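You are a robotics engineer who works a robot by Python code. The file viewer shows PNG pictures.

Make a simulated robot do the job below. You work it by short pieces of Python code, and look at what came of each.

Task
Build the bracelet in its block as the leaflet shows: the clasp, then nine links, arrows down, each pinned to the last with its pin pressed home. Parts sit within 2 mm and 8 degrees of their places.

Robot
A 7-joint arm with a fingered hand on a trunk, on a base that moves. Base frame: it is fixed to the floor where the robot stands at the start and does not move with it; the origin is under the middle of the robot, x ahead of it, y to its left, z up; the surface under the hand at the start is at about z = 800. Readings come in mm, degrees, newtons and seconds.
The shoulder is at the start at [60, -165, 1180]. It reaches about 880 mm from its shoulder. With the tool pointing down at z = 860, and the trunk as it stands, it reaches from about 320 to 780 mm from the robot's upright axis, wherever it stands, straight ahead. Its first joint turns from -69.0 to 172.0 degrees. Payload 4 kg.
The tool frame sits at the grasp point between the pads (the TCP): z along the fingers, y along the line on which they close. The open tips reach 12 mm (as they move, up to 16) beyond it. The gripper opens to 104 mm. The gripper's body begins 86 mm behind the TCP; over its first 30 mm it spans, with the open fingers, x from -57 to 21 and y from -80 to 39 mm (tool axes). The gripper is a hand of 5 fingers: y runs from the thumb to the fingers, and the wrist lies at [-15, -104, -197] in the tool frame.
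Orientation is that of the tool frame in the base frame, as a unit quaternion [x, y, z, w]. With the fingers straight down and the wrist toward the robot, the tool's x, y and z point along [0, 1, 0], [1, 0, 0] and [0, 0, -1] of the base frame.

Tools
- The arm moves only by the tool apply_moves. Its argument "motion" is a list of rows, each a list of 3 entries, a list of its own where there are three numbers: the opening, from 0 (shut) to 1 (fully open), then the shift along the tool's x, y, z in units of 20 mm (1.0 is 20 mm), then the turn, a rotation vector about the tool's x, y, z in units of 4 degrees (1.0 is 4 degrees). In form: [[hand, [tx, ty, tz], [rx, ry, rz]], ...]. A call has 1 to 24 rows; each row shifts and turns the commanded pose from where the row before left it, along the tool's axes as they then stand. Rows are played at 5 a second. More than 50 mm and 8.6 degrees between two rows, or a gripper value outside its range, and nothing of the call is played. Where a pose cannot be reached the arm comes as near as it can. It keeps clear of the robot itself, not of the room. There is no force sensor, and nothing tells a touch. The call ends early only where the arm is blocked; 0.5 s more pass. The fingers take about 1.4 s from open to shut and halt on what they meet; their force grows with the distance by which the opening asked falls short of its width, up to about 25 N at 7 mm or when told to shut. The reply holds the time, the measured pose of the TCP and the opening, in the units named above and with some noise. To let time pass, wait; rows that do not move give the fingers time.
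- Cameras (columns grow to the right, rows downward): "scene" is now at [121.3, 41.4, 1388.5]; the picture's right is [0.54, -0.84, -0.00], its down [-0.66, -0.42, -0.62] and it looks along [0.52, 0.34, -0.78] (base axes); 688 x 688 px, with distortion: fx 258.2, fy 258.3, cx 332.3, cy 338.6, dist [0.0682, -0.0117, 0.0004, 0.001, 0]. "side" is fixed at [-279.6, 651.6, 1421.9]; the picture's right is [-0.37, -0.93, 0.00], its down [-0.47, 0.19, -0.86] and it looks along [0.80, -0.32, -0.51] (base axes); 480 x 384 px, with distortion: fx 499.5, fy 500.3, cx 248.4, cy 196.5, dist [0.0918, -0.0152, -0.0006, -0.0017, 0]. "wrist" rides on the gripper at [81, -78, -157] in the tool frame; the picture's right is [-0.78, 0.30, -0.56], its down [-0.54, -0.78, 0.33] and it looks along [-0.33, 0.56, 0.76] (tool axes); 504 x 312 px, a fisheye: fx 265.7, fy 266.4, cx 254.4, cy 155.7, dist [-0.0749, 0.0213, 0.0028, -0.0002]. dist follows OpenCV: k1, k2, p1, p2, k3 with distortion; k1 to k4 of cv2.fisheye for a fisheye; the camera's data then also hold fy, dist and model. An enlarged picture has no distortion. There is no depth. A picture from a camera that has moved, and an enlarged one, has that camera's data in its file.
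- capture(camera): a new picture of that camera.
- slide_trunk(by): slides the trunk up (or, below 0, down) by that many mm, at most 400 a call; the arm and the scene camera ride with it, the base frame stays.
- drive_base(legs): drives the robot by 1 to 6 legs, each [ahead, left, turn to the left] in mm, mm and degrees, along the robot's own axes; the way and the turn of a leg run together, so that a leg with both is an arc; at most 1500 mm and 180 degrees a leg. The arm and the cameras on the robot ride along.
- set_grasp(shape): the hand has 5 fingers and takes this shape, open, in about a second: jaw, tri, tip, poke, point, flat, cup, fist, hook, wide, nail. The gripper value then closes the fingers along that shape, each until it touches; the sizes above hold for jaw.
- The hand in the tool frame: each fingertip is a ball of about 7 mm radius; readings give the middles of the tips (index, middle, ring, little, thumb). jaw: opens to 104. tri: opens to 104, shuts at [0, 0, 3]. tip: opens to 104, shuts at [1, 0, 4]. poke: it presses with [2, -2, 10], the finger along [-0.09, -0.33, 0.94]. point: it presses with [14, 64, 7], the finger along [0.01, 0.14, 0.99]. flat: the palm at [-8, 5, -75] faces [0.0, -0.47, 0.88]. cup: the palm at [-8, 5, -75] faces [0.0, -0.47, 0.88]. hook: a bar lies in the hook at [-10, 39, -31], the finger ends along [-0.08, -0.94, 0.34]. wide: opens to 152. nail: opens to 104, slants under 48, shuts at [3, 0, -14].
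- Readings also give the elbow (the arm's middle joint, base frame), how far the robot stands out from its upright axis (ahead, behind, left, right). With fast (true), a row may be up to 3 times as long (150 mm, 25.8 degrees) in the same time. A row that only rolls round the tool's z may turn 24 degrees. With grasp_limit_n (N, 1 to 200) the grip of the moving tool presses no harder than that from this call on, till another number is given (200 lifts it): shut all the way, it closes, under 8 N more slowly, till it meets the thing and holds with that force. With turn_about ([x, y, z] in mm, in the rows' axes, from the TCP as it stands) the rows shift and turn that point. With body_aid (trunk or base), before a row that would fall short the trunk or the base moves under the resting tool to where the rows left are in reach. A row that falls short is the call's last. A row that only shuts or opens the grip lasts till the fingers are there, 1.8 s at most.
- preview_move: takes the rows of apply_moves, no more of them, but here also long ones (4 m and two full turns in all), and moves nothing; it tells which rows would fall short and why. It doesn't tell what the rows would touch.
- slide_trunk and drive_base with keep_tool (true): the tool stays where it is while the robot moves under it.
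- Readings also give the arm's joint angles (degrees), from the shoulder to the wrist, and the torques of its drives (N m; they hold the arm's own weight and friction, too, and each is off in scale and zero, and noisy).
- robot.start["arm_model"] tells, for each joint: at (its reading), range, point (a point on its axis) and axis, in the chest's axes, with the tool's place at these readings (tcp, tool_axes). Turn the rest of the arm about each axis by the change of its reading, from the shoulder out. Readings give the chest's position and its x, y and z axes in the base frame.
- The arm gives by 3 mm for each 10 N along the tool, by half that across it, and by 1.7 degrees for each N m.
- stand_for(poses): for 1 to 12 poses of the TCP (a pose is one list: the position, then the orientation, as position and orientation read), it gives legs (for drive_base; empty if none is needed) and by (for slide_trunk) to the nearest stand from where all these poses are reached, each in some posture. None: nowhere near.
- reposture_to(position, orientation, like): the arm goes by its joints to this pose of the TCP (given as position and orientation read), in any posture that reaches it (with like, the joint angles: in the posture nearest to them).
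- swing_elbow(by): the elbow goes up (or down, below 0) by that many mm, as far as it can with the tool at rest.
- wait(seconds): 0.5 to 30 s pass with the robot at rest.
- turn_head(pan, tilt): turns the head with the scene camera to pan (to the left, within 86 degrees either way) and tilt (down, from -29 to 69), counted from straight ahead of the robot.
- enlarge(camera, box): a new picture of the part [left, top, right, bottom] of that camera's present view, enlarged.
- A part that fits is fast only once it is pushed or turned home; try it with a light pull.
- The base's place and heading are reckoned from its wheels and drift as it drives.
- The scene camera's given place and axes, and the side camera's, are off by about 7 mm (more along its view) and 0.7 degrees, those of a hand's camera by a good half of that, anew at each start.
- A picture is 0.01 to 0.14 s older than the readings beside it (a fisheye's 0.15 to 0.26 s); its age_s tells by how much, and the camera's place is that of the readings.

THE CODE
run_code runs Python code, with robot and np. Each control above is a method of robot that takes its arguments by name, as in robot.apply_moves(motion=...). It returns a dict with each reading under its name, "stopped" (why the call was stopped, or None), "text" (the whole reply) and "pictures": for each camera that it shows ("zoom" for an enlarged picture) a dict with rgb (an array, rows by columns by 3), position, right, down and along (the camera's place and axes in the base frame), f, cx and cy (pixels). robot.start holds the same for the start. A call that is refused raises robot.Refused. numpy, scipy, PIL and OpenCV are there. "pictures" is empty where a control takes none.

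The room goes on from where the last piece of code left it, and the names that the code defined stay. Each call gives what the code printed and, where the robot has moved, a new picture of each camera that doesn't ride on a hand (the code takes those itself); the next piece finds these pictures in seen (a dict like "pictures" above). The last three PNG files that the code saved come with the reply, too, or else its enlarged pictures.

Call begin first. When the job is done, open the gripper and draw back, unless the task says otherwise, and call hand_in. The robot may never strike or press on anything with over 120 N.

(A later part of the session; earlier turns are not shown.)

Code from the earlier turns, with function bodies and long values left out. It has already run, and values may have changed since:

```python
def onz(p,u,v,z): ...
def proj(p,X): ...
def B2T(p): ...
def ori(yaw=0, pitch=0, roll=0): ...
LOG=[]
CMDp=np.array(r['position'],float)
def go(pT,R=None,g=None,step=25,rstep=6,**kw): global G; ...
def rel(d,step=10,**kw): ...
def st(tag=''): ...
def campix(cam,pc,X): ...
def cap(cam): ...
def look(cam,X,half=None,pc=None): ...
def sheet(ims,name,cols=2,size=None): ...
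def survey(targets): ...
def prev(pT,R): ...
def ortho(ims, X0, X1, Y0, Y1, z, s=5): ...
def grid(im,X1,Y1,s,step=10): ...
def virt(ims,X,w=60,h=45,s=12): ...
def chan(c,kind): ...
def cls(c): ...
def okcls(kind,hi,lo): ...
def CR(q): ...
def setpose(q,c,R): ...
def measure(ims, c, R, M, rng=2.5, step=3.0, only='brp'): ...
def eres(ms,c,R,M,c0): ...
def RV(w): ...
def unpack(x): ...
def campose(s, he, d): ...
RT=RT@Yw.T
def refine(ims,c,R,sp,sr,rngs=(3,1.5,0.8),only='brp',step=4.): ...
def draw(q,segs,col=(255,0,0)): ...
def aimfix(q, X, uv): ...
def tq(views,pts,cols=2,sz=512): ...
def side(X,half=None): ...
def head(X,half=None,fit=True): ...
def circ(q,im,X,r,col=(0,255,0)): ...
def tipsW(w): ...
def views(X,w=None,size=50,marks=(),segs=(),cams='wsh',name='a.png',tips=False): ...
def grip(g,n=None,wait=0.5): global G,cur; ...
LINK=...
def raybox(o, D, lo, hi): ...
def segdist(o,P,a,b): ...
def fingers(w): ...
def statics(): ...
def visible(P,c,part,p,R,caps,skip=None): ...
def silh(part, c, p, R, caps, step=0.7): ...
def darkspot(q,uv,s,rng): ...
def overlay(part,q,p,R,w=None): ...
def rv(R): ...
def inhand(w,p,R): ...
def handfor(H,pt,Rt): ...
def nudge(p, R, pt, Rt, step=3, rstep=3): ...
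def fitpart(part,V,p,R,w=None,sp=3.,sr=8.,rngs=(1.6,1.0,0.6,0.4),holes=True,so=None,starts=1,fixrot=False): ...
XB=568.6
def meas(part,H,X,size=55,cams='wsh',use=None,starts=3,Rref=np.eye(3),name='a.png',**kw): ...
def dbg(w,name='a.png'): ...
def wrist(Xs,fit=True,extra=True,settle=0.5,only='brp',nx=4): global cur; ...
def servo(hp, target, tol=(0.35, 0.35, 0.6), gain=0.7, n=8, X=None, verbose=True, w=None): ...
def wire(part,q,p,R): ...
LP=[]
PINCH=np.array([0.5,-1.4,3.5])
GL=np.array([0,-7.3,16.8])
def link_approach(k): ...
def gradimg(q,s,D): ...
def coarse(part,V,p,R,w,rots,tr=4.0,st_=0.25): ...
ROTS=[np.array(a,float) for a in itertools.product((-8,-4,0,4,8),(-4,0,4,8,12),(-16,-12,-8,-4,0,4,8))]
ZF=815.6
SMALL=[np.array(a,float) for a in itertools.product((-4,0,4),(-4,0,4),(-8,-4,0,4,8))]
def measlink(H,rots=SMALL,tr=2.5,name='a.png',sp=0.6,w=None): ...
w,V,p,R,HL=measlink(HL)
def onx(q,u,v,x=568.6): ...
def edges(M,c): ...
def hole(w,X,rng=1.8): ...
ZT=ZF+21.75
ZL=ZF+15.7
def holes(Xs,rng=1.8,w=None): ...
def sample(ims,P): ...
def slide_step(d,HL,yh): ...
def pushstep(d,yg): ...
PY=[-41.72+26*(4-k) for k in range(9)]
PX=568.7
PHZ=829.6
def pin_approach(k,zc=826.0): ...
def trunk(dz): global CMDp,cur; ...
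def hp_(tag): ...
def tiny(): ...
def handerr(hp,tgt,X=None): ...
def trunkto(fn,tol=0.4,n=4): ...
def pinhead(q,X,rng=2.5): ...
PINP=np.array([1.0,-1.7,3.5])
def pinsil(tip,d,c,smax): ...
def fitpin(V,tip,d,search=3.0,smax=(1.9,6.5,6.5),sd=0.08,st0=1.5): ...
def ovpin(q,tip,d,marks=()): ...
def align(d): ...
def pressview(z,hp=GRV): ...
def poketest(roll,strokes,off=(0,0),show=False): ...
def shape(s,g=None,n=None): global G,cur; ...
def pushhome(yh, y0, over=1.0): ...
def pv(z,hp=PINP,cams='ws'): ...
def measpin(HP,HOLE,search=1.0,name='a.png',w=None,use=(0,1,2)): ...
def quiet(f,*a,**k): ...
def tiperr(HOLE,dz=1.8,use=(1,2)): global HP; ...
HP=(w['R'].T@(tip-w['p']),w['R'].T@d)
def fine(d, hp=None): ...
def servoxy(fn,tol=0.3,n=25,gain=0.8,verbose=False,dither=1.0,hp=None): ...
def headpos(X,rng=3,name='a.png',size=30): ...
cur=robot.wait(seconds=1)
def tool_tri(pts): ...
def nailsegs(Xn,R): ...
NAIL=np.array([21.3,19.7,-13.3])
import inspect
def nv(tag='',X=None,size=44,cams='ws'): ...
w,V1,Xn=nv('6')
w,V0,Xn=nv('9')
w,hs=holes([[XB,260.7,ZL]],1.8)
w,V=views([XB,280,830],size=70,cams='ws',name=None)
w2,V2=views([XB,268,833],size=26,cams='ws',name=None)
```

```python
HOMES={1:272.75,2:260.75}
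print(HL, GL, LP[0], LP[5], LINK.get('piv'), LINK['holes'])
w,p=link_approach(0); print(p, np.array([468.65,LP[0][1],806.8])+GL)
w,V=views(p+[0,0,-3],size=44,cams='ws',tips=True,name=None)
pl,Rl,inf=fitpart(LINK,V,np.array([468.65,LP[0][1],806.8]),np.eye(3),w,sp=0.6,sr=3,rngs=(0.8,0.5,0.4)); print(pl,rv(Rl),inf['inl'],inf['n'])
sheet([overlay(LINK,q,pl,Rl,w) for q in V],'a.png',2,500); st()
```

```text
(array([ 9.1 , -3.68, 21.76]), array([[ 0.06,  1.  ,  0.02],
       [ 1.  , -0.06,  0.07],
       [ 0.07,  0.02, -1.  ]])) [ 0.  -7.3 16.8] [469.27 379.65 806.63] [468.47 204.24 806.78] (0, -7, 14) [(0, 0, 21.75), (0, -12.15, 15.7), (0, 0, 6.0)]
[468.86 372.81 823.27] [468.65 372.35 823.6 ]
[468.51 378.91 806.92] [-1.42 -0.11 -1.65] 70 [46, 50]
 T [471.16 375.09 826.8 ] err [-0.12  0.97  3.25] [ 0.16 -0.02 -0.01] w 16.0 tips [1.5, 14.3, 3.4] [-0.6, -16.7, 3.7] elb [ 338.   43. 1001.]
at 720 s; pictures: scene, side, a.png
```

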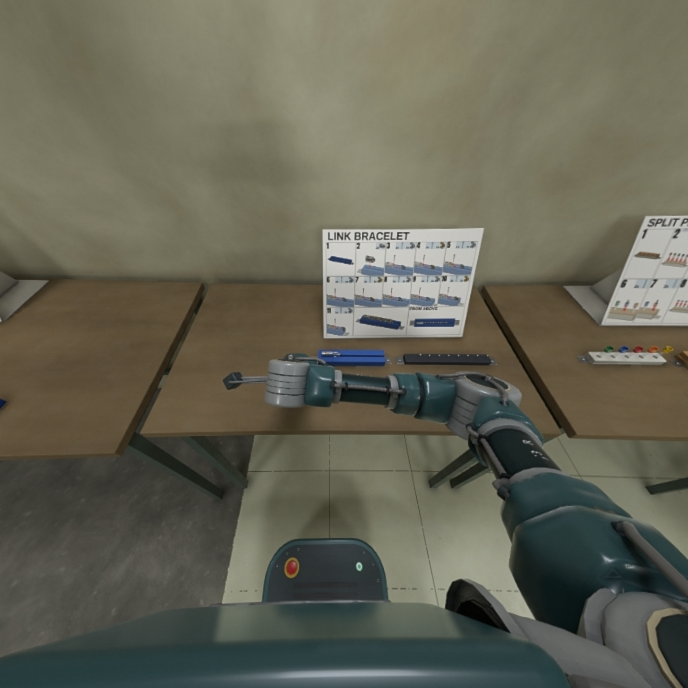

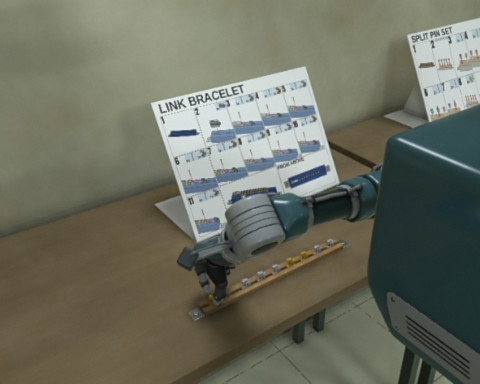

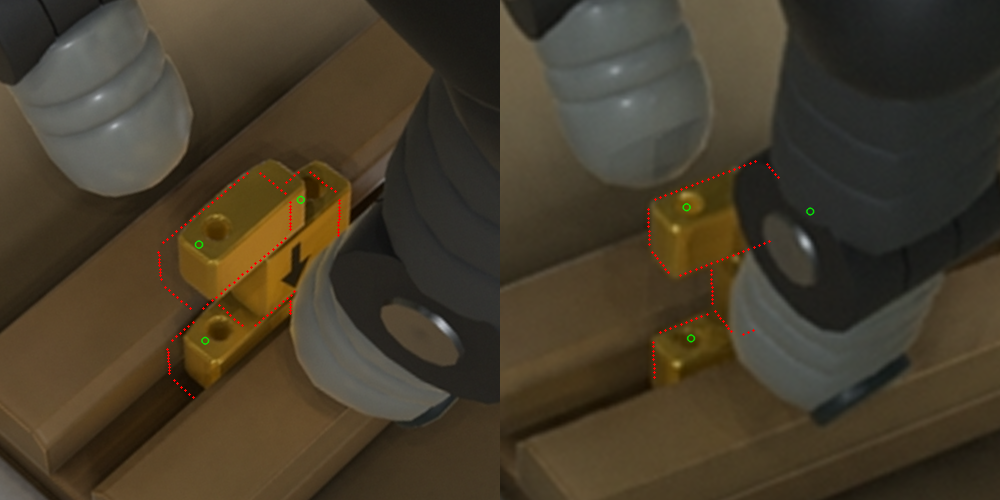

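```python
def linkerr(k):
    def fn():
        o=np.array([468.65,LP[k][1],806.8]); w=wrist([o+GL])
        V=[virt(w['ims'],o+[0,-6,14],40,40,12.5)]; V[0]['raw']=V[0]['rgb'].copy()
        p,R,ci=coarse(LINK,V,o,np.eye(3),w,[np.zeros(3)],4.0); of=ci[2][0]; q=V[0]
        piv=o+np.array(LINK['piv']); uv=proj(q,piv)+np.array(of)*q['f']/np.linalg.norm(piv-q['position']); p=o+(onz(q,uv[0],uv[1],piv[2])-piv)
        return p+GL-(w['p']+w['R']@PINCH),(w,q,p)
    return fn
fn=linkerr(0)
for i in range(4):
    e,(w,q,p)=fn(); print(e,p,w['p']-w['read'],w['inf']['n'])
    if abs(e).max()<0.7: break
    rel(e*0.9,step=3)
sheet([overlay(LINK,q,p,np.eye(3),w)],'a.png',1,500)
```

```text
[-0.66 -2.56  0.46] [468.22 377.55 806.8 ] [-0.88 -2.78 -0.16] 74
[-0.63  0.19  0.93] [468.25 377.55 806.8 ] [-0.94 -1.69 -1.43] 78
[-0.1  -0.22 -0.87] [468.25 377.55 806.8 ] [-0.7  -2.72 -0.63] 33
[-0.33 -0.11  0.05] [468.29 379.3  806.8 ] [-0.29 -1.34 -0.95] 33
at 723 s; pictures: scene, side, a.png
```

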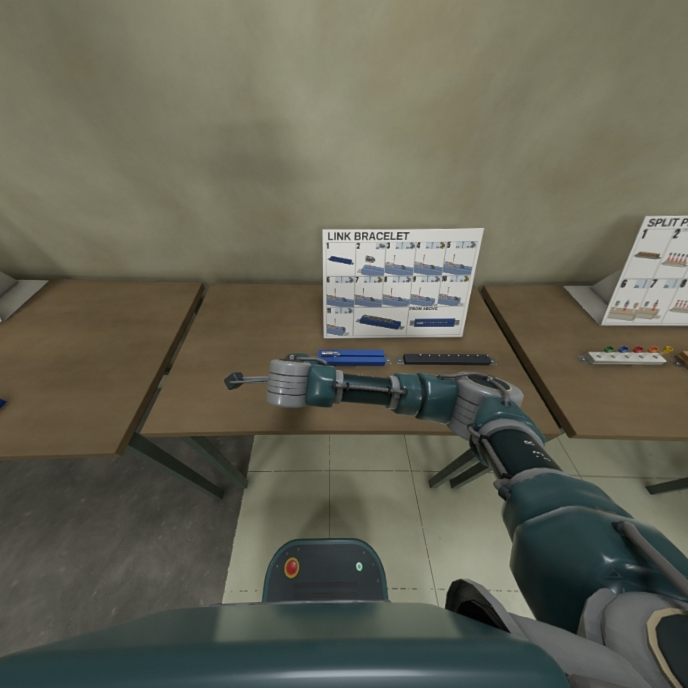

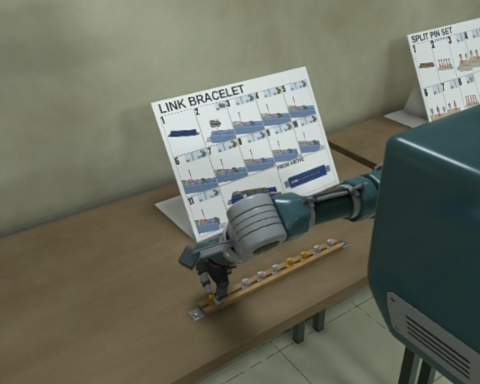

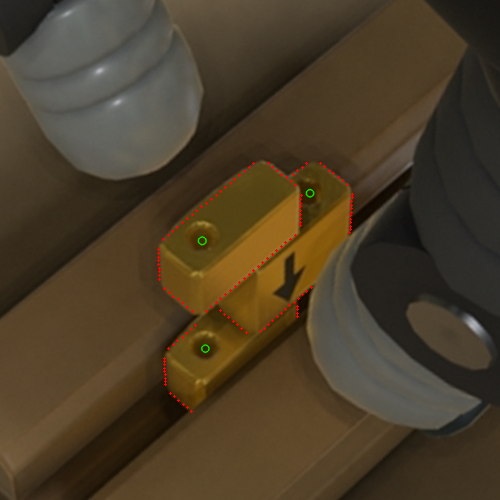

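```python
H0=inhand(w,p,np.eye(3))
grip(0,5,0.6); print(cur['grip_width'])
rel([0,0,8],step=4); rel([0,0,34],step=10)
HLtyp=HL
yh=HOMES[2]
hp,Rh=handfor(HLtyp,[XB,yh-13,ZF+22],np.eye(3))
go(hp+[0,0,12],Rh,step=15); go(hp,step=6)
w,V,p,R,HL=measlink(HLtyp,rots=ROTS,tr=3.0); st(); print(len(ROTS),len(SMALL))
```

```text
0.0
link [569.45 245.19 842.07] [0.49 0.78 0.08] inl 88 [47, 72] pinch [-1.16 -6.33 16.93] rot in hand [ 4.45 -0.73 -3.59] cam 207 0.13
 T [569.58 238.82 862.9 ] err [-0.64  0.71  3.53] [ 0.22  0.14 -0.24] w 0.0 tips [0.3, 7.7, 4.2] [-0.2, -7.8, 2.2] elb [ 312.  -60. 1045.]
175 45
at 731 s; pictures: scene, side, a.png
```

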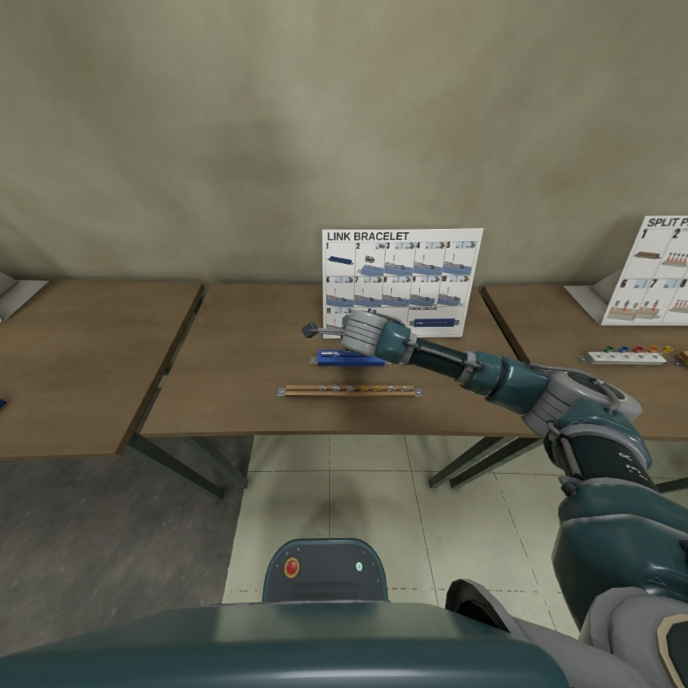

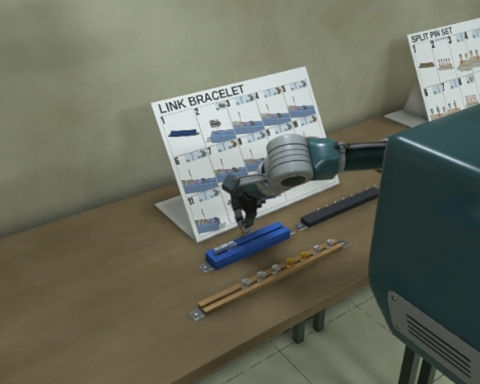

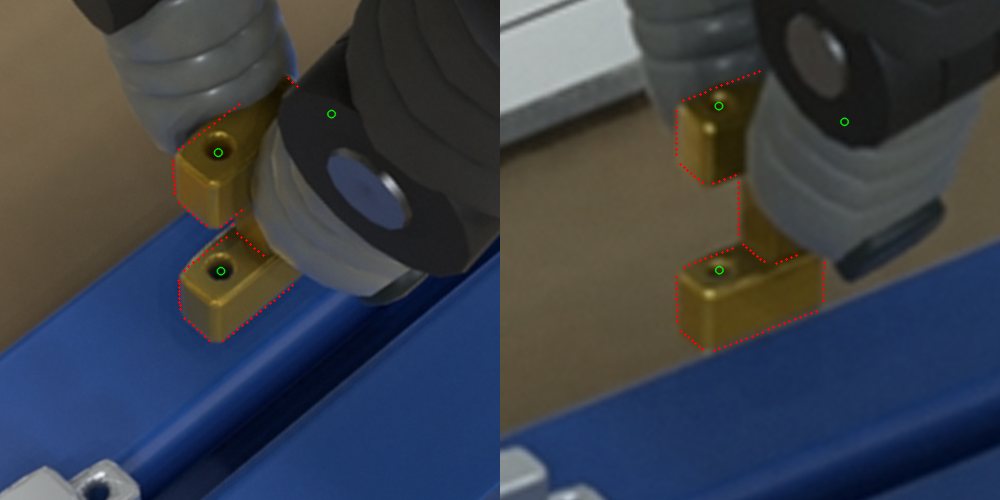

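```python
def link_over(yh,HL,p,R):
    tgt=np.array([XB,yh-10,826.5])
    nudge(p,R,tgt,np.eye(3),step=6)
    w,V,p,R,HL=quiet(measlink,HL,rots=None,name=None)
    if np.abs(rv(R)).max()>1.5: nudge(p,R,tgt,np.eye(3)); w,V,p,R,HL=quiet(measlink,HL,rots=None,name=None)
    for i in range(8):
        e=tgt-(w['p']+w['R']@HL[0])
        if abs(e[0])<0.45 and abs(e[1])<1.5: break
        rel([e[0]*(0.9 if abs(e[0])>1 else 0.7),e[1]*0.7,0],step=3); w=wrist([tgt+[0,0,5]])
    w,V,p,R,HL=measlink(HL,rots=None,name=None,w=w); return w,V,p,R,HL
w,V0,p,R,HL=link_over(yh,HL,p,R); a=[overlay(LINK,q,p,R,w) for q in V0]
trunk(819-p[2]); w,V1,p,R,HL2=measlink(HL,rots=SMALL,name=None); a+=[overlay(LINK,q,p,R,w) for q in V1]
sheet(a,'a.png',2,450); print(w['p']-w['cmd'])
```

```text
link [568.7  251.01 826.56] [ 0.39  0.4  -0.1 ] inl 97 [50, 71] pinch [-1.1  -6.6  16.71] rot in hand [ 4.79 -0.27 -3.33] cam 133 0.25
link [568.66 251.14 818.77] [ 0.59  1.   -1.51] inl 69 [39, 43] pinch [-1.18 -6.42 17.2 ] rot in hand [ 5.34 -0.19 -1.92] cam 135 0.21
[-0.42  0.13  3.2 ]
at 734 s; pictures: scene, side, a.png
```

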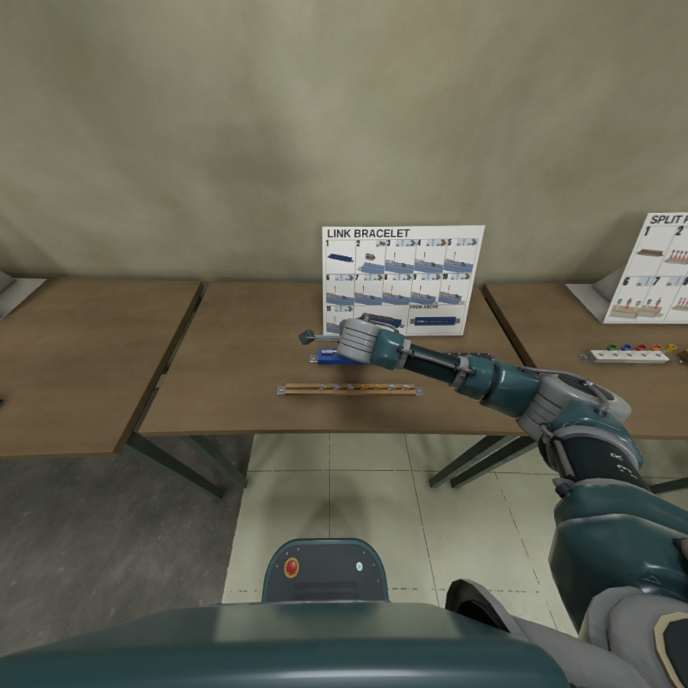

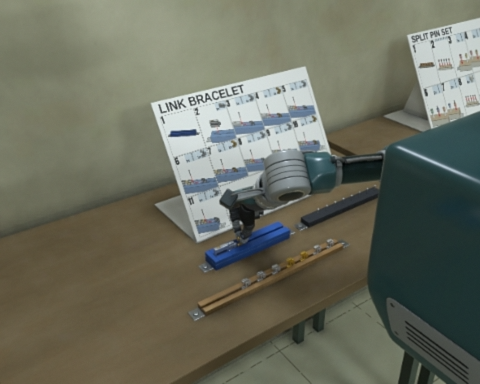

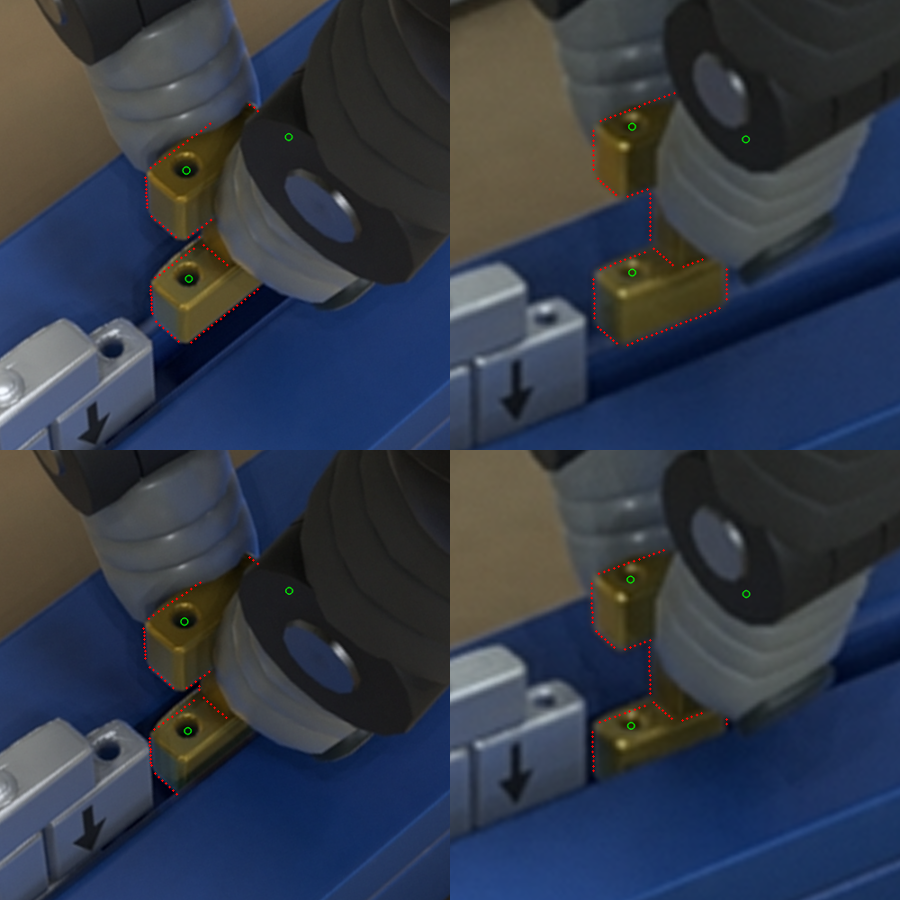

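```python
def release(gs=(0.03,0.06,0.1,0.15)):
    for g in gs: grip(g,None,0)
    robot.wait(seconds=0.5)
def linkview(y,name='a.png',cams='ws',size=40):
    w,V=views([XB,y-3,830],size=size,cams=cams,name=None)
    p,R,ci=coarse(LINK,V,np.array([XB,y,ZF]),np.eye(3),w,[np.zeros(3)],3.0)
    p,R,inf=fitpart(LINK,V,p,R,w,sp=0.6,sr=3,rngs=(0.8,0.5,0.4)); h=hole(w,p+R@[0,0,21.75],1.2)
    print('link',p,rv(R),inf['inl'],inf['n'],'top hole',h)
    if name: sheet([overlay(LINK,q,p,R,w) for q in V],name,2,450)
    return w,V,p,R,h
trunk(ZF+0.5-p[2]); release(); rel([0,0,8],step=4); rel([0,0,12],step=6)
w,V,p,R,h=linkview(p[1])
```

```text
link [568.36 251.31 816.2 ] [ 0.32  0.24 -0.05] 89 [47, 72] top hole [568.4  251.24 837.95]
at 740 s; pictures: scene, side, a.png
```

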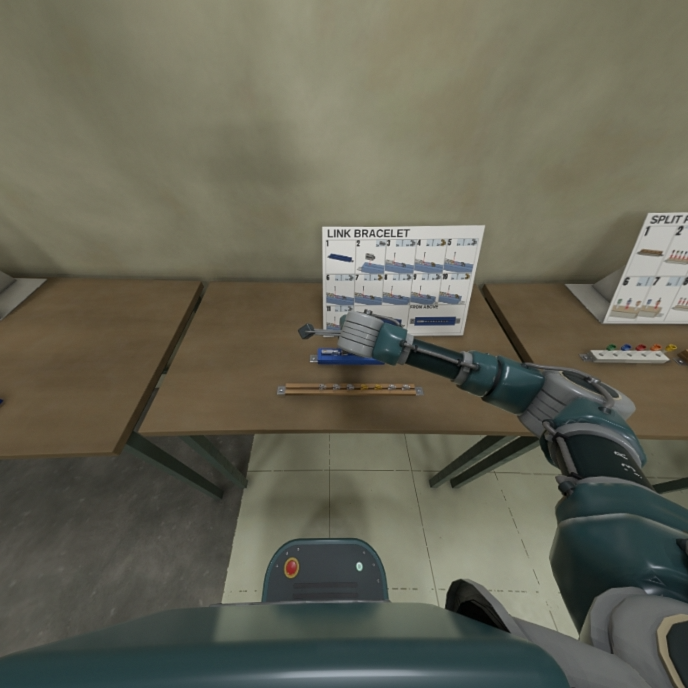

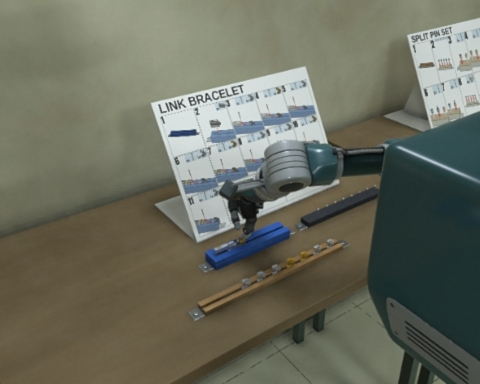

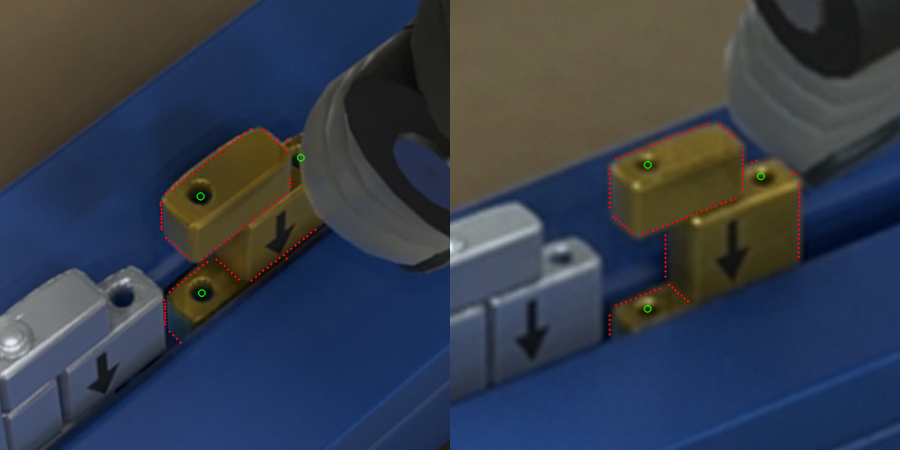

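```python
pushhome(yh,p[1],over=0.3)
w,V,p,R,h=linkview(yh); print(holes([[XB,yh,ZT],[XB,yh-12,ZL]],1.2,w)[1]); st()
```

```text
pushed to [568.71 241.13 832.93] mid hole [568.49 250.09 831.3 ] [ 1.5  7.4  4.8  0.3 -4.3  2.9]
link [568.17 261.64 815.78] [-0.49  1.72  0.79] 90 [64, 63] top hole [568.77 261.87 837.52]
[array([568.83, 261.81, 837.35]), array([568.52, 249.97, 831.3 ])]
 T [568.59 234.12 852.4 ] err [-1.68 -2.05  6.16] [ 0.09  0.07 -0.17] w 0.1 tips [1.5, 7.4, 4.8] [0.3, -4.3, 2.9] elb [ 315.  -65. 1045.]
at 753 s; pictures: scene, side, a.png
```

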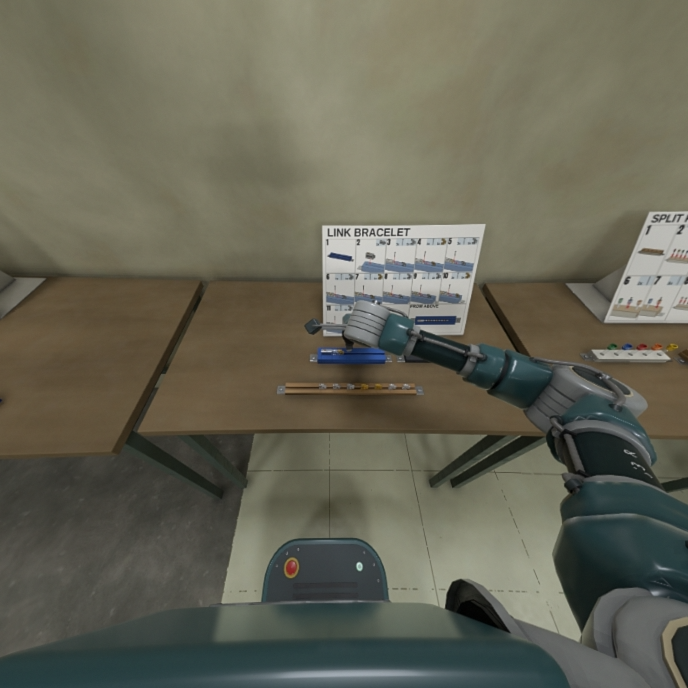

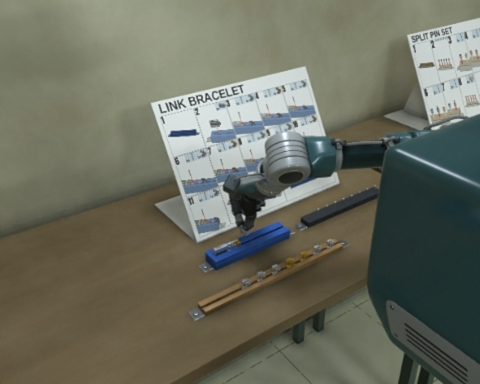

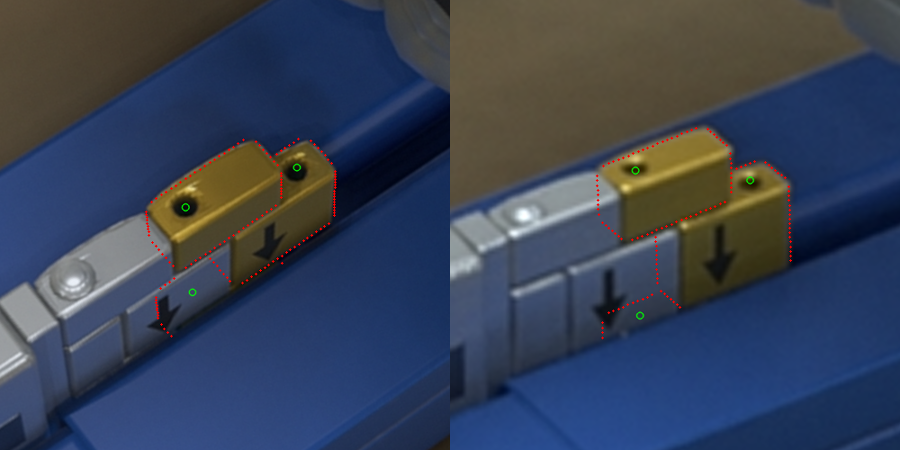

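```python
HOLE=np.array([568.7,261.8,ZT]); HOMES[2]=261.8
def retrunk(t=-692):
    d=cur['trunk travel left (down, up)'][0]-t   # >0: trunk is low
    if abs(d)<3: return
    if d>0: trunk(d); rel([0,0,-d],step=10)
    else: rel([0,0,-d],step=10); trunk(d)
RP=ori(70,0,-7)
def pin_above(k):
    c=B2T(CMDp)
    if c[2]<870: go([c[0],c[1],874],step=10)
    retrunk()
    Hk=np.array([PX,PY[k],PHZ]); hp=Hk-RT.T@RP@PINP
    go(hp+[0,0,42],RP,g=0.1,step=25); go(hp+[0,0,14],step=8)
    return headpos(Hk,rng=2.5,name='a.png',size=36)
P,w,V=pin_above(1); print(w['p']+w['R']@PINP,w['inf']['n']); st()
```

```text
head [569.38  35.24 829.47] [0.07 0.16 0.1 ] [0.41, 0.75, 0.85]
[566.49  35.2  847.35] 227
 T [568.89  33.49 851.2 ] err [-1.18 -3.63  3.92] [-0.18  0.18  0.04] w 8.6 tips [1.3, 12.2, 3.8] [0.3, -13.3, 3.1] elb [ 229. -155. 1096.]
at 760 s; pictures: scene, side, a.png
```

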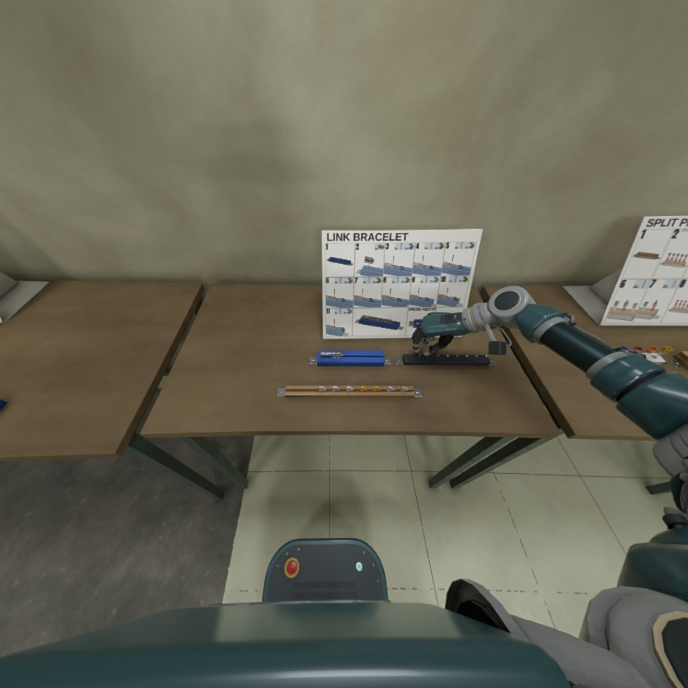

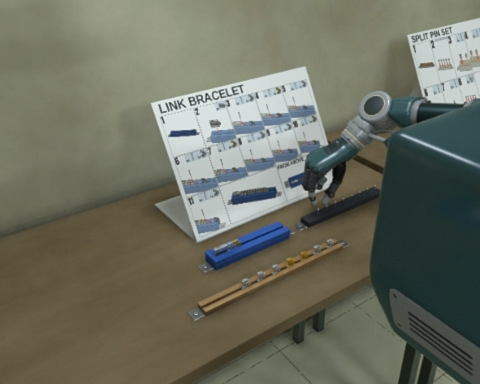

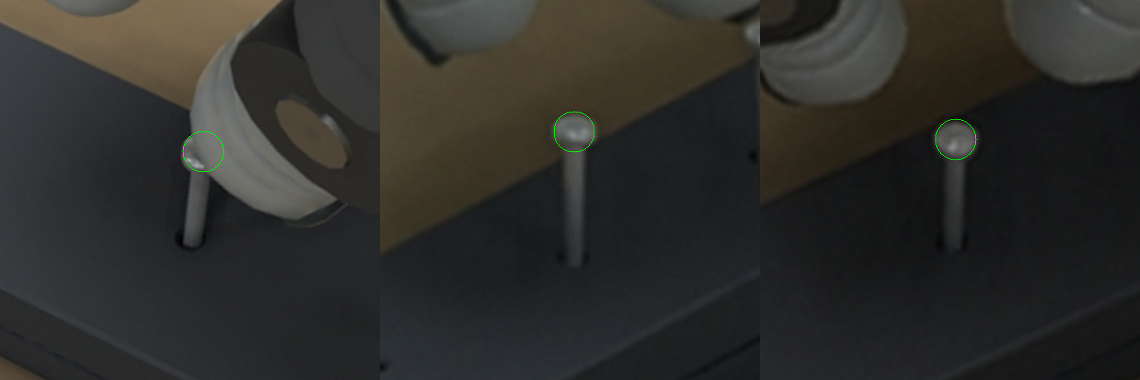

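```python
def pin_down(k,P):
    piv=np.array([PX,PY[k],812.3]); S=piv+(P-piv)*(824.4-812.3)/(P[2]-812.3)
    rel([0,0,-8],step=4)
    e,w=servoxy(handerr(PINP,S+[0,0,14],S),0.7,8,hp=PINP)
    trunk(824.6-(w['p']+w['R']@PINP)[2])
    fn=handerr(PINP,S,S); e,w=servoxy(fn,0.4,14,hp=PINP)
    if abs(e[2])>0.55:
        trunk(e[2]); e,w=fn()
    print('e',e); return S,w
S,w=pin_down(1,P)
w,V=views(S,w=w,size=36,cams='wsh',tips=True,name=None); sheet(V,'a.png',3,400)
```

```text
servoxy 3 [-0.59, 0.26]
  servoxy 12 [-0.44, -0.0]
e [-0.32  0.11 -0.12]
at 777 s; pictures: scene, side, a.png
```

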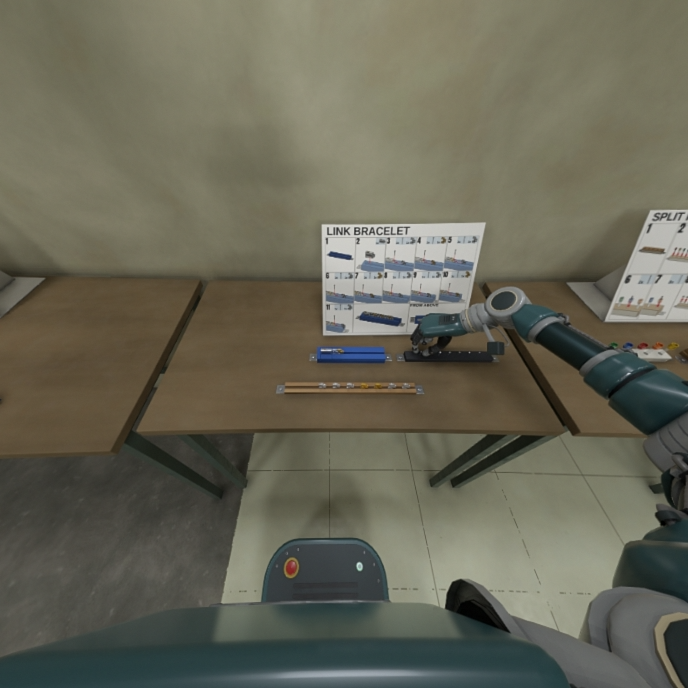

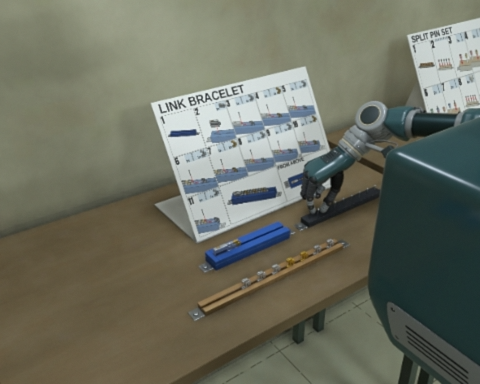

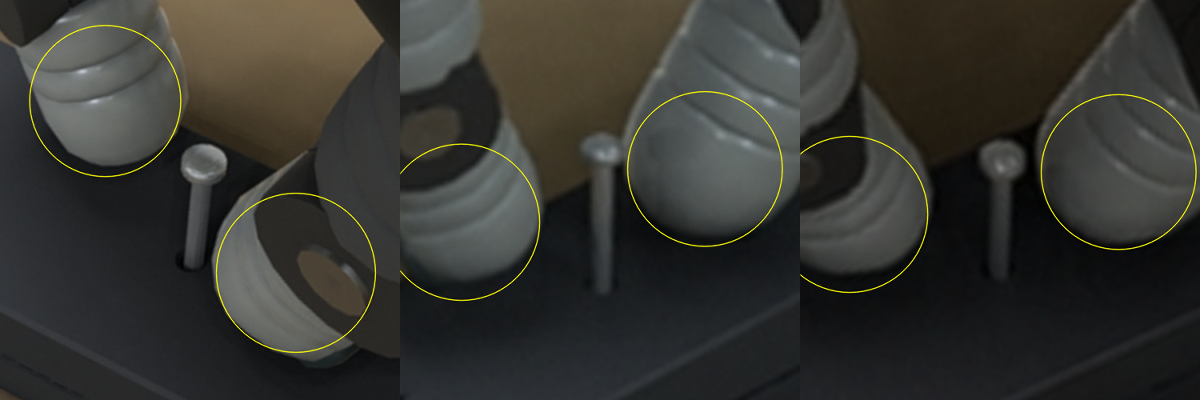

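```python
def pin_lift(S,name='a.png'):
    global HP
    grip(0,5,0.4); w=wrist([S]); 
    t=np.array([S[0],S[1],809.0]); HP=(w['R'].T@(t-w['p']),w['R'].T@np.array([0,0,1.]))
    trunk(4); trunk(12)
    w=wrist([S+[0,0,6]]); t0_=w['p']+w['R']@HP[0]; d0=w['R']@HP[1]
    w,V=views(t0_+[0,0,5],w=w,size=28,cams='wsh',name=None)
    tip,d,sc=fitpin(V,t0_,d0,search=3.0,st0=1.5,sd=0.08)
    HP=(w['R'].T@(tip-w['p']),w['R'].T@d); print('pred',t0_,'tip',tip,np.degrees(d[:2]),sc,'HP',HP,w['tips'][[0,4]].ravel())
    if name: sheet([ovpin(q,tip,d) for q in V],name,3,400)
    return w,V,tip,d
w,V,tip,d=pin_lift(S)
```

```text
Traceback (most recent call last):
  File "code123", line 12, in <module>
    w,V,tip,d=pin_lift(S)
              ~~~~~~~~^^^
  File "code123", line 3, in pin_lift
    grip(0,5,0.4); w=wrist([S]);
    ~~~~^^^^^^^^^
  File "code26", line 6, in grip
    if wait: cur=robot.wait(seconds=wait)
                 ~~~~~~~~~~^^^^^^^^^^^^^^
Refused: 0.4 is not a number from 0.5 to 30
at 778 s; pictures: scene, side
```

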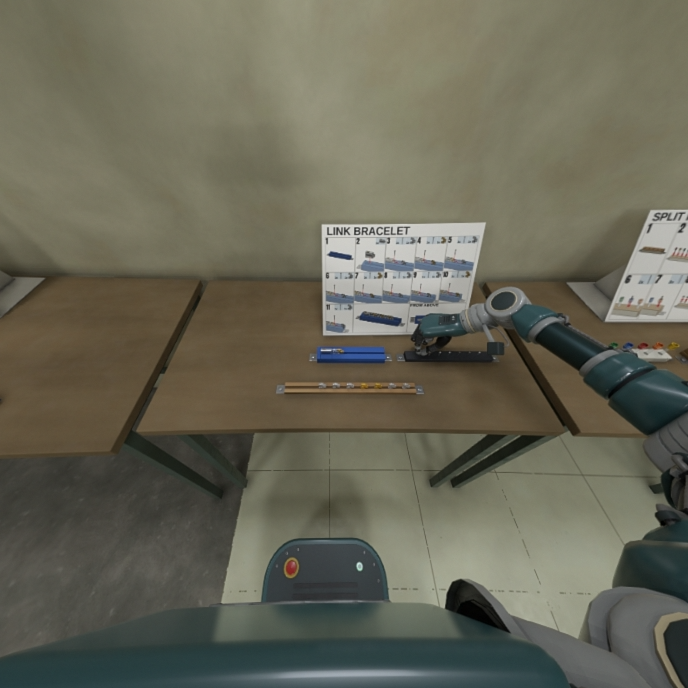

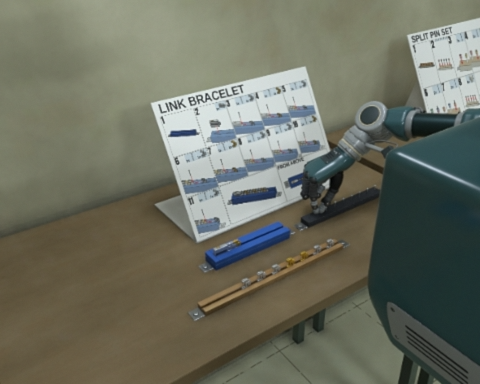

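```python
def pin_lift(S,name='a.png',close=True):
    global HP
    if close: grip(0,5,0)
    w=wrist([S]); 
    t=np.array([S[0],S[1],809.0]); HP=(w['R'].T@(t-w['p']),w['R'].T@np.array([0,0,1.]))
    trunk(4); trunk(12)
    w=wrist([S+[0,0,6]]); t0_=w['p']+w['R']@HP[0]; d0=w['R']@HP[1]
    w,V=views(t0_+[0,0,5],w=w,size=28,cams='wsh',name=None)
    tip,d,sc=fitpin(V,t0_,d0,search=3.0,st0=1.5,sd=0.08)
    HP=(w['R'].T@(tip-w['p']),w['R'].T@d); print('pred',t0_,'tip',tip,np.degrees(d[:2]),sc,'HP',HP,w['tips'][[0,4]].ravel())
    if name: sheet([ovpin(q,tip,d) for q in V],name,3,400)
    return w,V,tip,d
w,V,tip,d=pin_lift(S,close=False)
```

```text
pred [568.81  35.31 825.51] tip [569.12  36.18 820.83] [-1.05  3.61] [7.6, 24.4, 26.2] HP (array([ 1.58, -3.35, 22.97]), array([ 0.04,  0.17, -0.98])) [ 1.5  1.2  3.1 -0.3 -6.7  3.7]
at 782 s; pictures: scene, side, a.png
```

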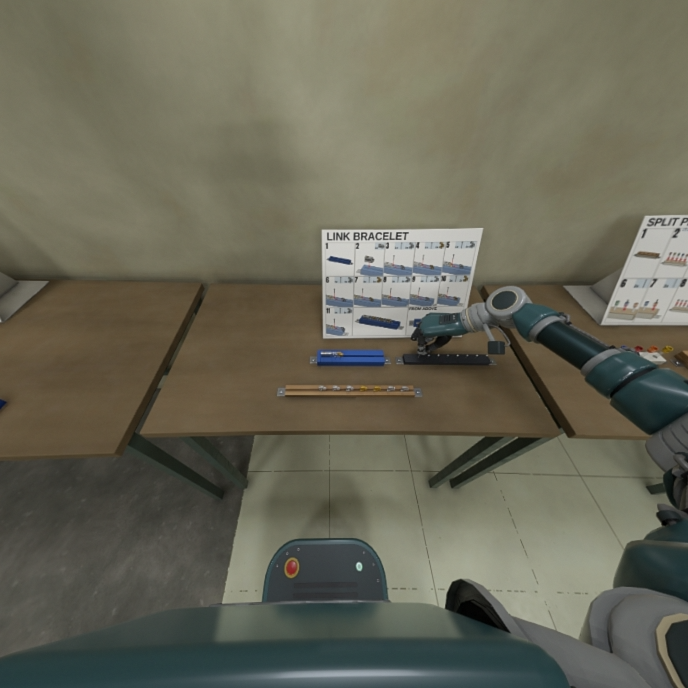

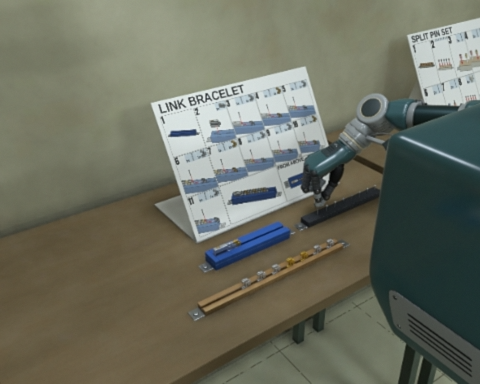

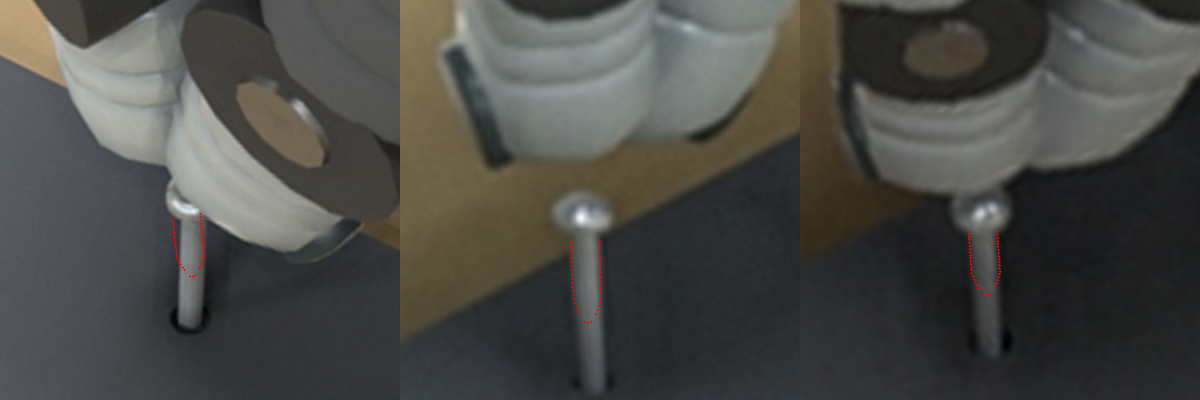

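```python
for c,R,r in LOG:
    pT=B2T(c)
    if r['shape']=='tip' and r['t']>380 and r['t']<620 and r['grip_width']<3:
        print(r['t'],np.round(B2T(r['position']),1),r['fingertips'][0],r['fingertips'][4],r['grip_width'])
print(LOG[-1][2]['t'],LOG[-1][2]['fingertips'])
```

```text
380.1 [570.2 274.7 860.2] [1.0, 5.2, 4.5] [0.1, -8.3, 2.8] 0.1
381.2 [569.8 273.4 859. ] [1.0, 5.2, 4.5] [0.1, -8.3, 2.8] 0.1
382.0 [569.7 273.6 859. ] [1.0, 5.2, 4.5] [0.1, -8.3, 2.8] 0.1
421.6 [569.9 271.  901.5] [2.1, 3.3, 4.3] [0.1, -7.0, 2.7] 0.0
424.4 [573.3 274.1 871.1] [1.8, 3.7, 4.2] [-1.6, -5.6, 3.0] 0.0
428.1 [569.4 272.9 867.2] [5.2, 2.5, 4.3] [-0.8, -4.2, 2.7] 0.0
428.9 [569.5 272.9 866.8] [5.2, 2.5, 4.3] [-0.8, -4.2, 2.7] 0.0
429.7 [569.6 272.8 867.2] [5.2, 2.5, 4.3] [-0.8, -4.2, 2.7] 0.0
430.7 [569.4 272.4 866.5] [5.2, 2.5, 4.3] [-0.8, -4.2, 2.7] 0.0
431.6 [571.  272.  866.4] [5.2, 2.5, 4.3] [-0.8, -4.2, 2.7] 0.0
432.5 [571.4 273.  867.3] [5.2, 2.5, 4.3] [-0.8, -4.2, 2.7] 0.0
433.5 [570.8 275.3 866.8] [5.2, 2.5, 4.3] [-0.8, -4.2, 2.7] 0.0
434.4 [569.6 273.5 866.7] [5.2, 2.5, 4.3] [-0.8, -4.2, 2.7] 0.0
435.5 [569.6 273.  867.9] [5.2, 2.5, 4.3] [-0.8, -4.2, 2.7] 0.0
436.4 [571.1 273.7 866.6] [5.2, 2.5, 4.3] [-0.8, -4.2, 2.7] 0.0
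437.2 [570.9 273.9 866.6] [5.2, 2.5, 4.3] [-0.8, -4.2, 2.7] 0.0
438.2 [570.2 272.1 866.6] [5.2, 2.5, 4.3] [-0.8, -4.2, 2.7] 0.0
439.1 [569.9 274.  867.5] [5.2, 2.5, 4.3] [-0.8, -4.2, 2.7] 0.0
453.0 [570.3 273.  854.3] [2.6, 3.8, 3.2] [0.5, -4.8, 1.2] 1.3
525.9 [482.1 229.1 934.4] [2.4, 4.5, 3.6] [0.3, -6.5, 2.9] 0.0
528.9 [571.1 244.5 931.7] [2.4, 4.5, 3.6] [-0.2, -6.9, 3.1] 0.0
532.5 [570.3 244.8 840.7] [2.4, 4.5, 3.6] [-0.2, -6.9, 3.1] 0.0
533.6 [570.3 245.8 836.2] [2.4, 4.5, 3.6] [-0.2, -6.9, 3.1] 0.0
535.6 [570.  250.7 836.5] [2.4, 4.5, 3.6] [-0.2, -6.9, 3.1] 0.0
537.0 [570.3 253.  835.9] [2.4, 4.5, 3.6] [-0.2, -6.9, 3.1] 0.0
538.5 [570.3 248.6 834.8] [2.4, 4.5, 3.6] [-0.2, -6.9, 3.1] 0.0
539.4 [570.  249.5 850.8] [2.4, 4.5, 3.6] [-0.2, -6.9, 3.1] 0.0
540.8 [569.7 248.8 868.2] [2.4, 4.5, 3.6] [-0.2, -6.9, 3.1] 0.0
550.8 [569.  273.1 850.5] [1.8, 4.2, 4.0] [-0.1, -8.5, 2.0] 1.4
552.7 [569.5 272.2 851.4] [1.8, 4.2, 4.0] [-0.5, -7.2, 1.2] 0.2
553.5 [569.6 272.1 851.6] [1.8, 4.2, 4.0] [-0.5, -7.2, 1.2] 0.2
554.3 [569.5 272.2 851.6] [1.8, 4.2, 4.0] [-0.5, -7.2, 1.2] 0.2
555.1 [569.5 272.2 851.6] [1.8, 4.2, 4.0] [-0.5, -7.2, 1.2] 0.2
556.0 [570.1 273.5 850.7] [1.8, 4.2, 4.0] [-0.5, -7.2, 1.2] 0.2
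556.9 [569.9 273.4 850.6] [1.8, 4.2, 4.0] [-0.5, -7.2, 1.2] 0.2
557.8 [569.7 273.  852.4] [1.8, 4.2, 4.0] [-0.5, -7.2, 1.2] 0.2
558.8 [569.  272.7 850.5] [1.8, 4.2, 4.0] [-0.5, -7.2, 1.2] 0.2
560.0 [568.9 272.7 850.4] [1.8, 4.2, 4.0] [-0.5, -7.2, 1.2] 0.2
565.4 [568.1 273.4 868.8] [1.8, 4.2, 4.0] [-0.5, -7.2, 1.2] 0.2
566.9 [568.9 274.6 886.4] [1.8, 4.2, 4.0] [0.9, -8.1, 2.7] 0.2
571.3 [569.1 161.9 887.6] [1.8, 4.2, 4.0] [0.2, -7.9, 2.8] 0.2
572.6 [567.9 162.9 882.7] [1.8, 4.2, 4.0] [0.2, -7.9, 2.8] 0.2
573.8 [567.5 161.7 881.6] [1.8, 4.2, 4.0] [-0.1, -8.3, 2.7] 0.2
574.6 [566.5 162.8 880.2] [1.8, 4.2, 4.0] [-0.1, -8.3, 2.7] 0.2
576.1 [544.2 193.9 878.4] [1.8, 4.2, 4.0] [-0.1, -8.3, 2.7] 0.2
580.5 [573.4 274.2 882.6] [1.8, 4.2, 4.0] [0.1, -7.8, 2.8] 0.2
581.6 [572.1 273.8 862.3] [1.8, 4.2, 4.0] [1.1, -8.1, 2.5] 0.2
582.9 [571.6 272.5 863.6] [1.8, 4.2, 4.0] [1.1, -8.1, 2.5] 0.2
583.8 [572.9 273.7 865.7] [1.8, 4.2, 4.0] [1.1, -8.1, 2.5] 0.2
584.6 [572.8 273.7 865.6] [1.8, 4.2, 4.0] [1.1, -8.1, 2.5] 0.2
585.7 [572.1 274.3 862.5] [1.8, 4.2, 4.0] [-1.0, -8.5, 1.2] 0.2
586.5 [572.  274.2 862.4] [1.8, 4.2, 4.0] [-1.0, -8.5, 1.2] 0.2
587.3 [572.1 274.2 862.8] [1.8, 4.2, 4.0] [-1.0, -8.5, 1.2] 0.2
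588.3 [571.7 271.8 862.4] [1.8, 4.2, 4.0] [1.1, -7.9, 1.9] 0.2
589.1 [570.9 271.9 863.9] [1.8, 4.2, 4.0] [1.1, -7.9, 1.9] 0.2
590.1 [570.7 273.5 862.8] [1.8, 4.2, 4.0] [1.1, -7.9, 1.9] 0.2
591.0 [570.9 273.4 862.3] [1.8, 4.2, 4.0] [1.1, -7.9, 1.9] 0.2
592.0 [573.7 273.7 864.3] [1.8, 4.2, 4.0] [0.6, -7.5, 1.7] 0.2
593.0 [572.  272.1 862.9] [1.8, 4.2, 4.0] [0.6, -7.5, 1.7] 0.2
593.9 [572.2 272.1 862.4] [1.8, 4.2, 4.0] [1.1, -8.0, 1.5] 0.2
595.0 [572.  274.6 862.7] [1.8, 4.2, 4.0] [1.1, -8.0, 1.5] 0.2
595.8 [571.8 272.4 864.2] [1.8, 4.2, 4.0] [1.1, -8.0, 1.5] 0.2
596.6 [571.8 272.5 864.3] [1.8, 4.2, 4.0] [1.1, -8.0, 1.5] 0.2
599.2 [571.4 274.1 857. ] [1.8, 4.2, 4.0] [0.1, -7.5, 1.9] 0.5
600.2 [571.4 274.1 857. ] [1.8, 4.2, 4.0] [0.1, -7.5, 1.9] 0.4
601.1 [572.7 273.8 857.5] [1.5, 4.5, 5.1] [1.4, -8.0, 3.1] 0.0
602.2 [572.9 273.5 857. ] [1.5, 4.5, 5.1] [1.4, -8.0, 3.1] 0.0
603.1 [571.6 273.3 857.4] [2.1, 4.2, 4.4] [-0.1, -8.3, 3.5] 0.0
603.9 [571.6 273.4 857.4] [2.1, 4.2, 4.4] [-0.1, -8.3, 3.5] 0.0
605.0 [572.  273.2 857.9] [1.4, 4.5, 4.0] [1.3, -8.4, 2.0] 0.0
606.1 [572.7 274.2 857.7] [1.4, 4.5, 4.0] [-0.2, -7.8, 1.4] 0.0
607.0 [571.9 272.8 857.7] [1.4, 4.5, 4.0] [-0.2, -7.8, 1.4] 0.0
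608.1 [571.3 272.6 858.9] [1.4, 4.5, 4.0] [-0.2, -7.8, 1.4] 0.0
608.9 [571.4 272.5 859. ] [1.4, 4.5, 4.0] [-0.2, -7.8, 1.4] 0.0
609.7 [571.3 272.6 859. ] [1.4, 4.5, 4.0] [-0.2, -7.8, 1.4] 0.0
610.8 [572.1 275.3 858.5] [1.4, 4.5, 4.0] [1.4, -7.7, 2.3] 0.0
611.9 [571.1 272.7 856.5] [1.4, 4.5, 4.0] [1.4, -7.7, 2.3] 0.0
613.0 [572.6 273.5 856.1] [1.4, 4.5, 4.0] [1.4, -7.7, 2.3] 0.0
614.8 [573.2 272.5 859. ] [1.4, 4.5, 4.0] [0.2, -8.4, 1.7] 0.0
615.8 [572.3 271.9 859.2] [1.4, 4.5, 4.0] [0.2, -8.4, 1.7] 0.0
616.5 [572.2 272.1 859.2] [1.4, 4.5, 4.0] [0.2, -8.4, 1.7] 0.0
617.6 [572.3 274.  859.8] [1.4, 4.5, 4.0] [0.2, -8.4, 1.7] 0.0
618.3 [572.4 274.  859.9] [1.4, 4.5, 4.0] [0.2, -8.4, 1.7] 0.0
619.1 [572.4 273.9 859.8] [1.4, 4.5, 4.0] [0.2, -8.4, 1.7] 0.0
778.0 [[1.7, 3.0, 4.3], [-8.7, -3.8, -49.7], [-25.1, -7.5, -56.9], [-35.5, -8.2, -63.6], [-0.1, -7.2, 3.2]]
at 782 s; pictures: none, as the robot has not moved
```

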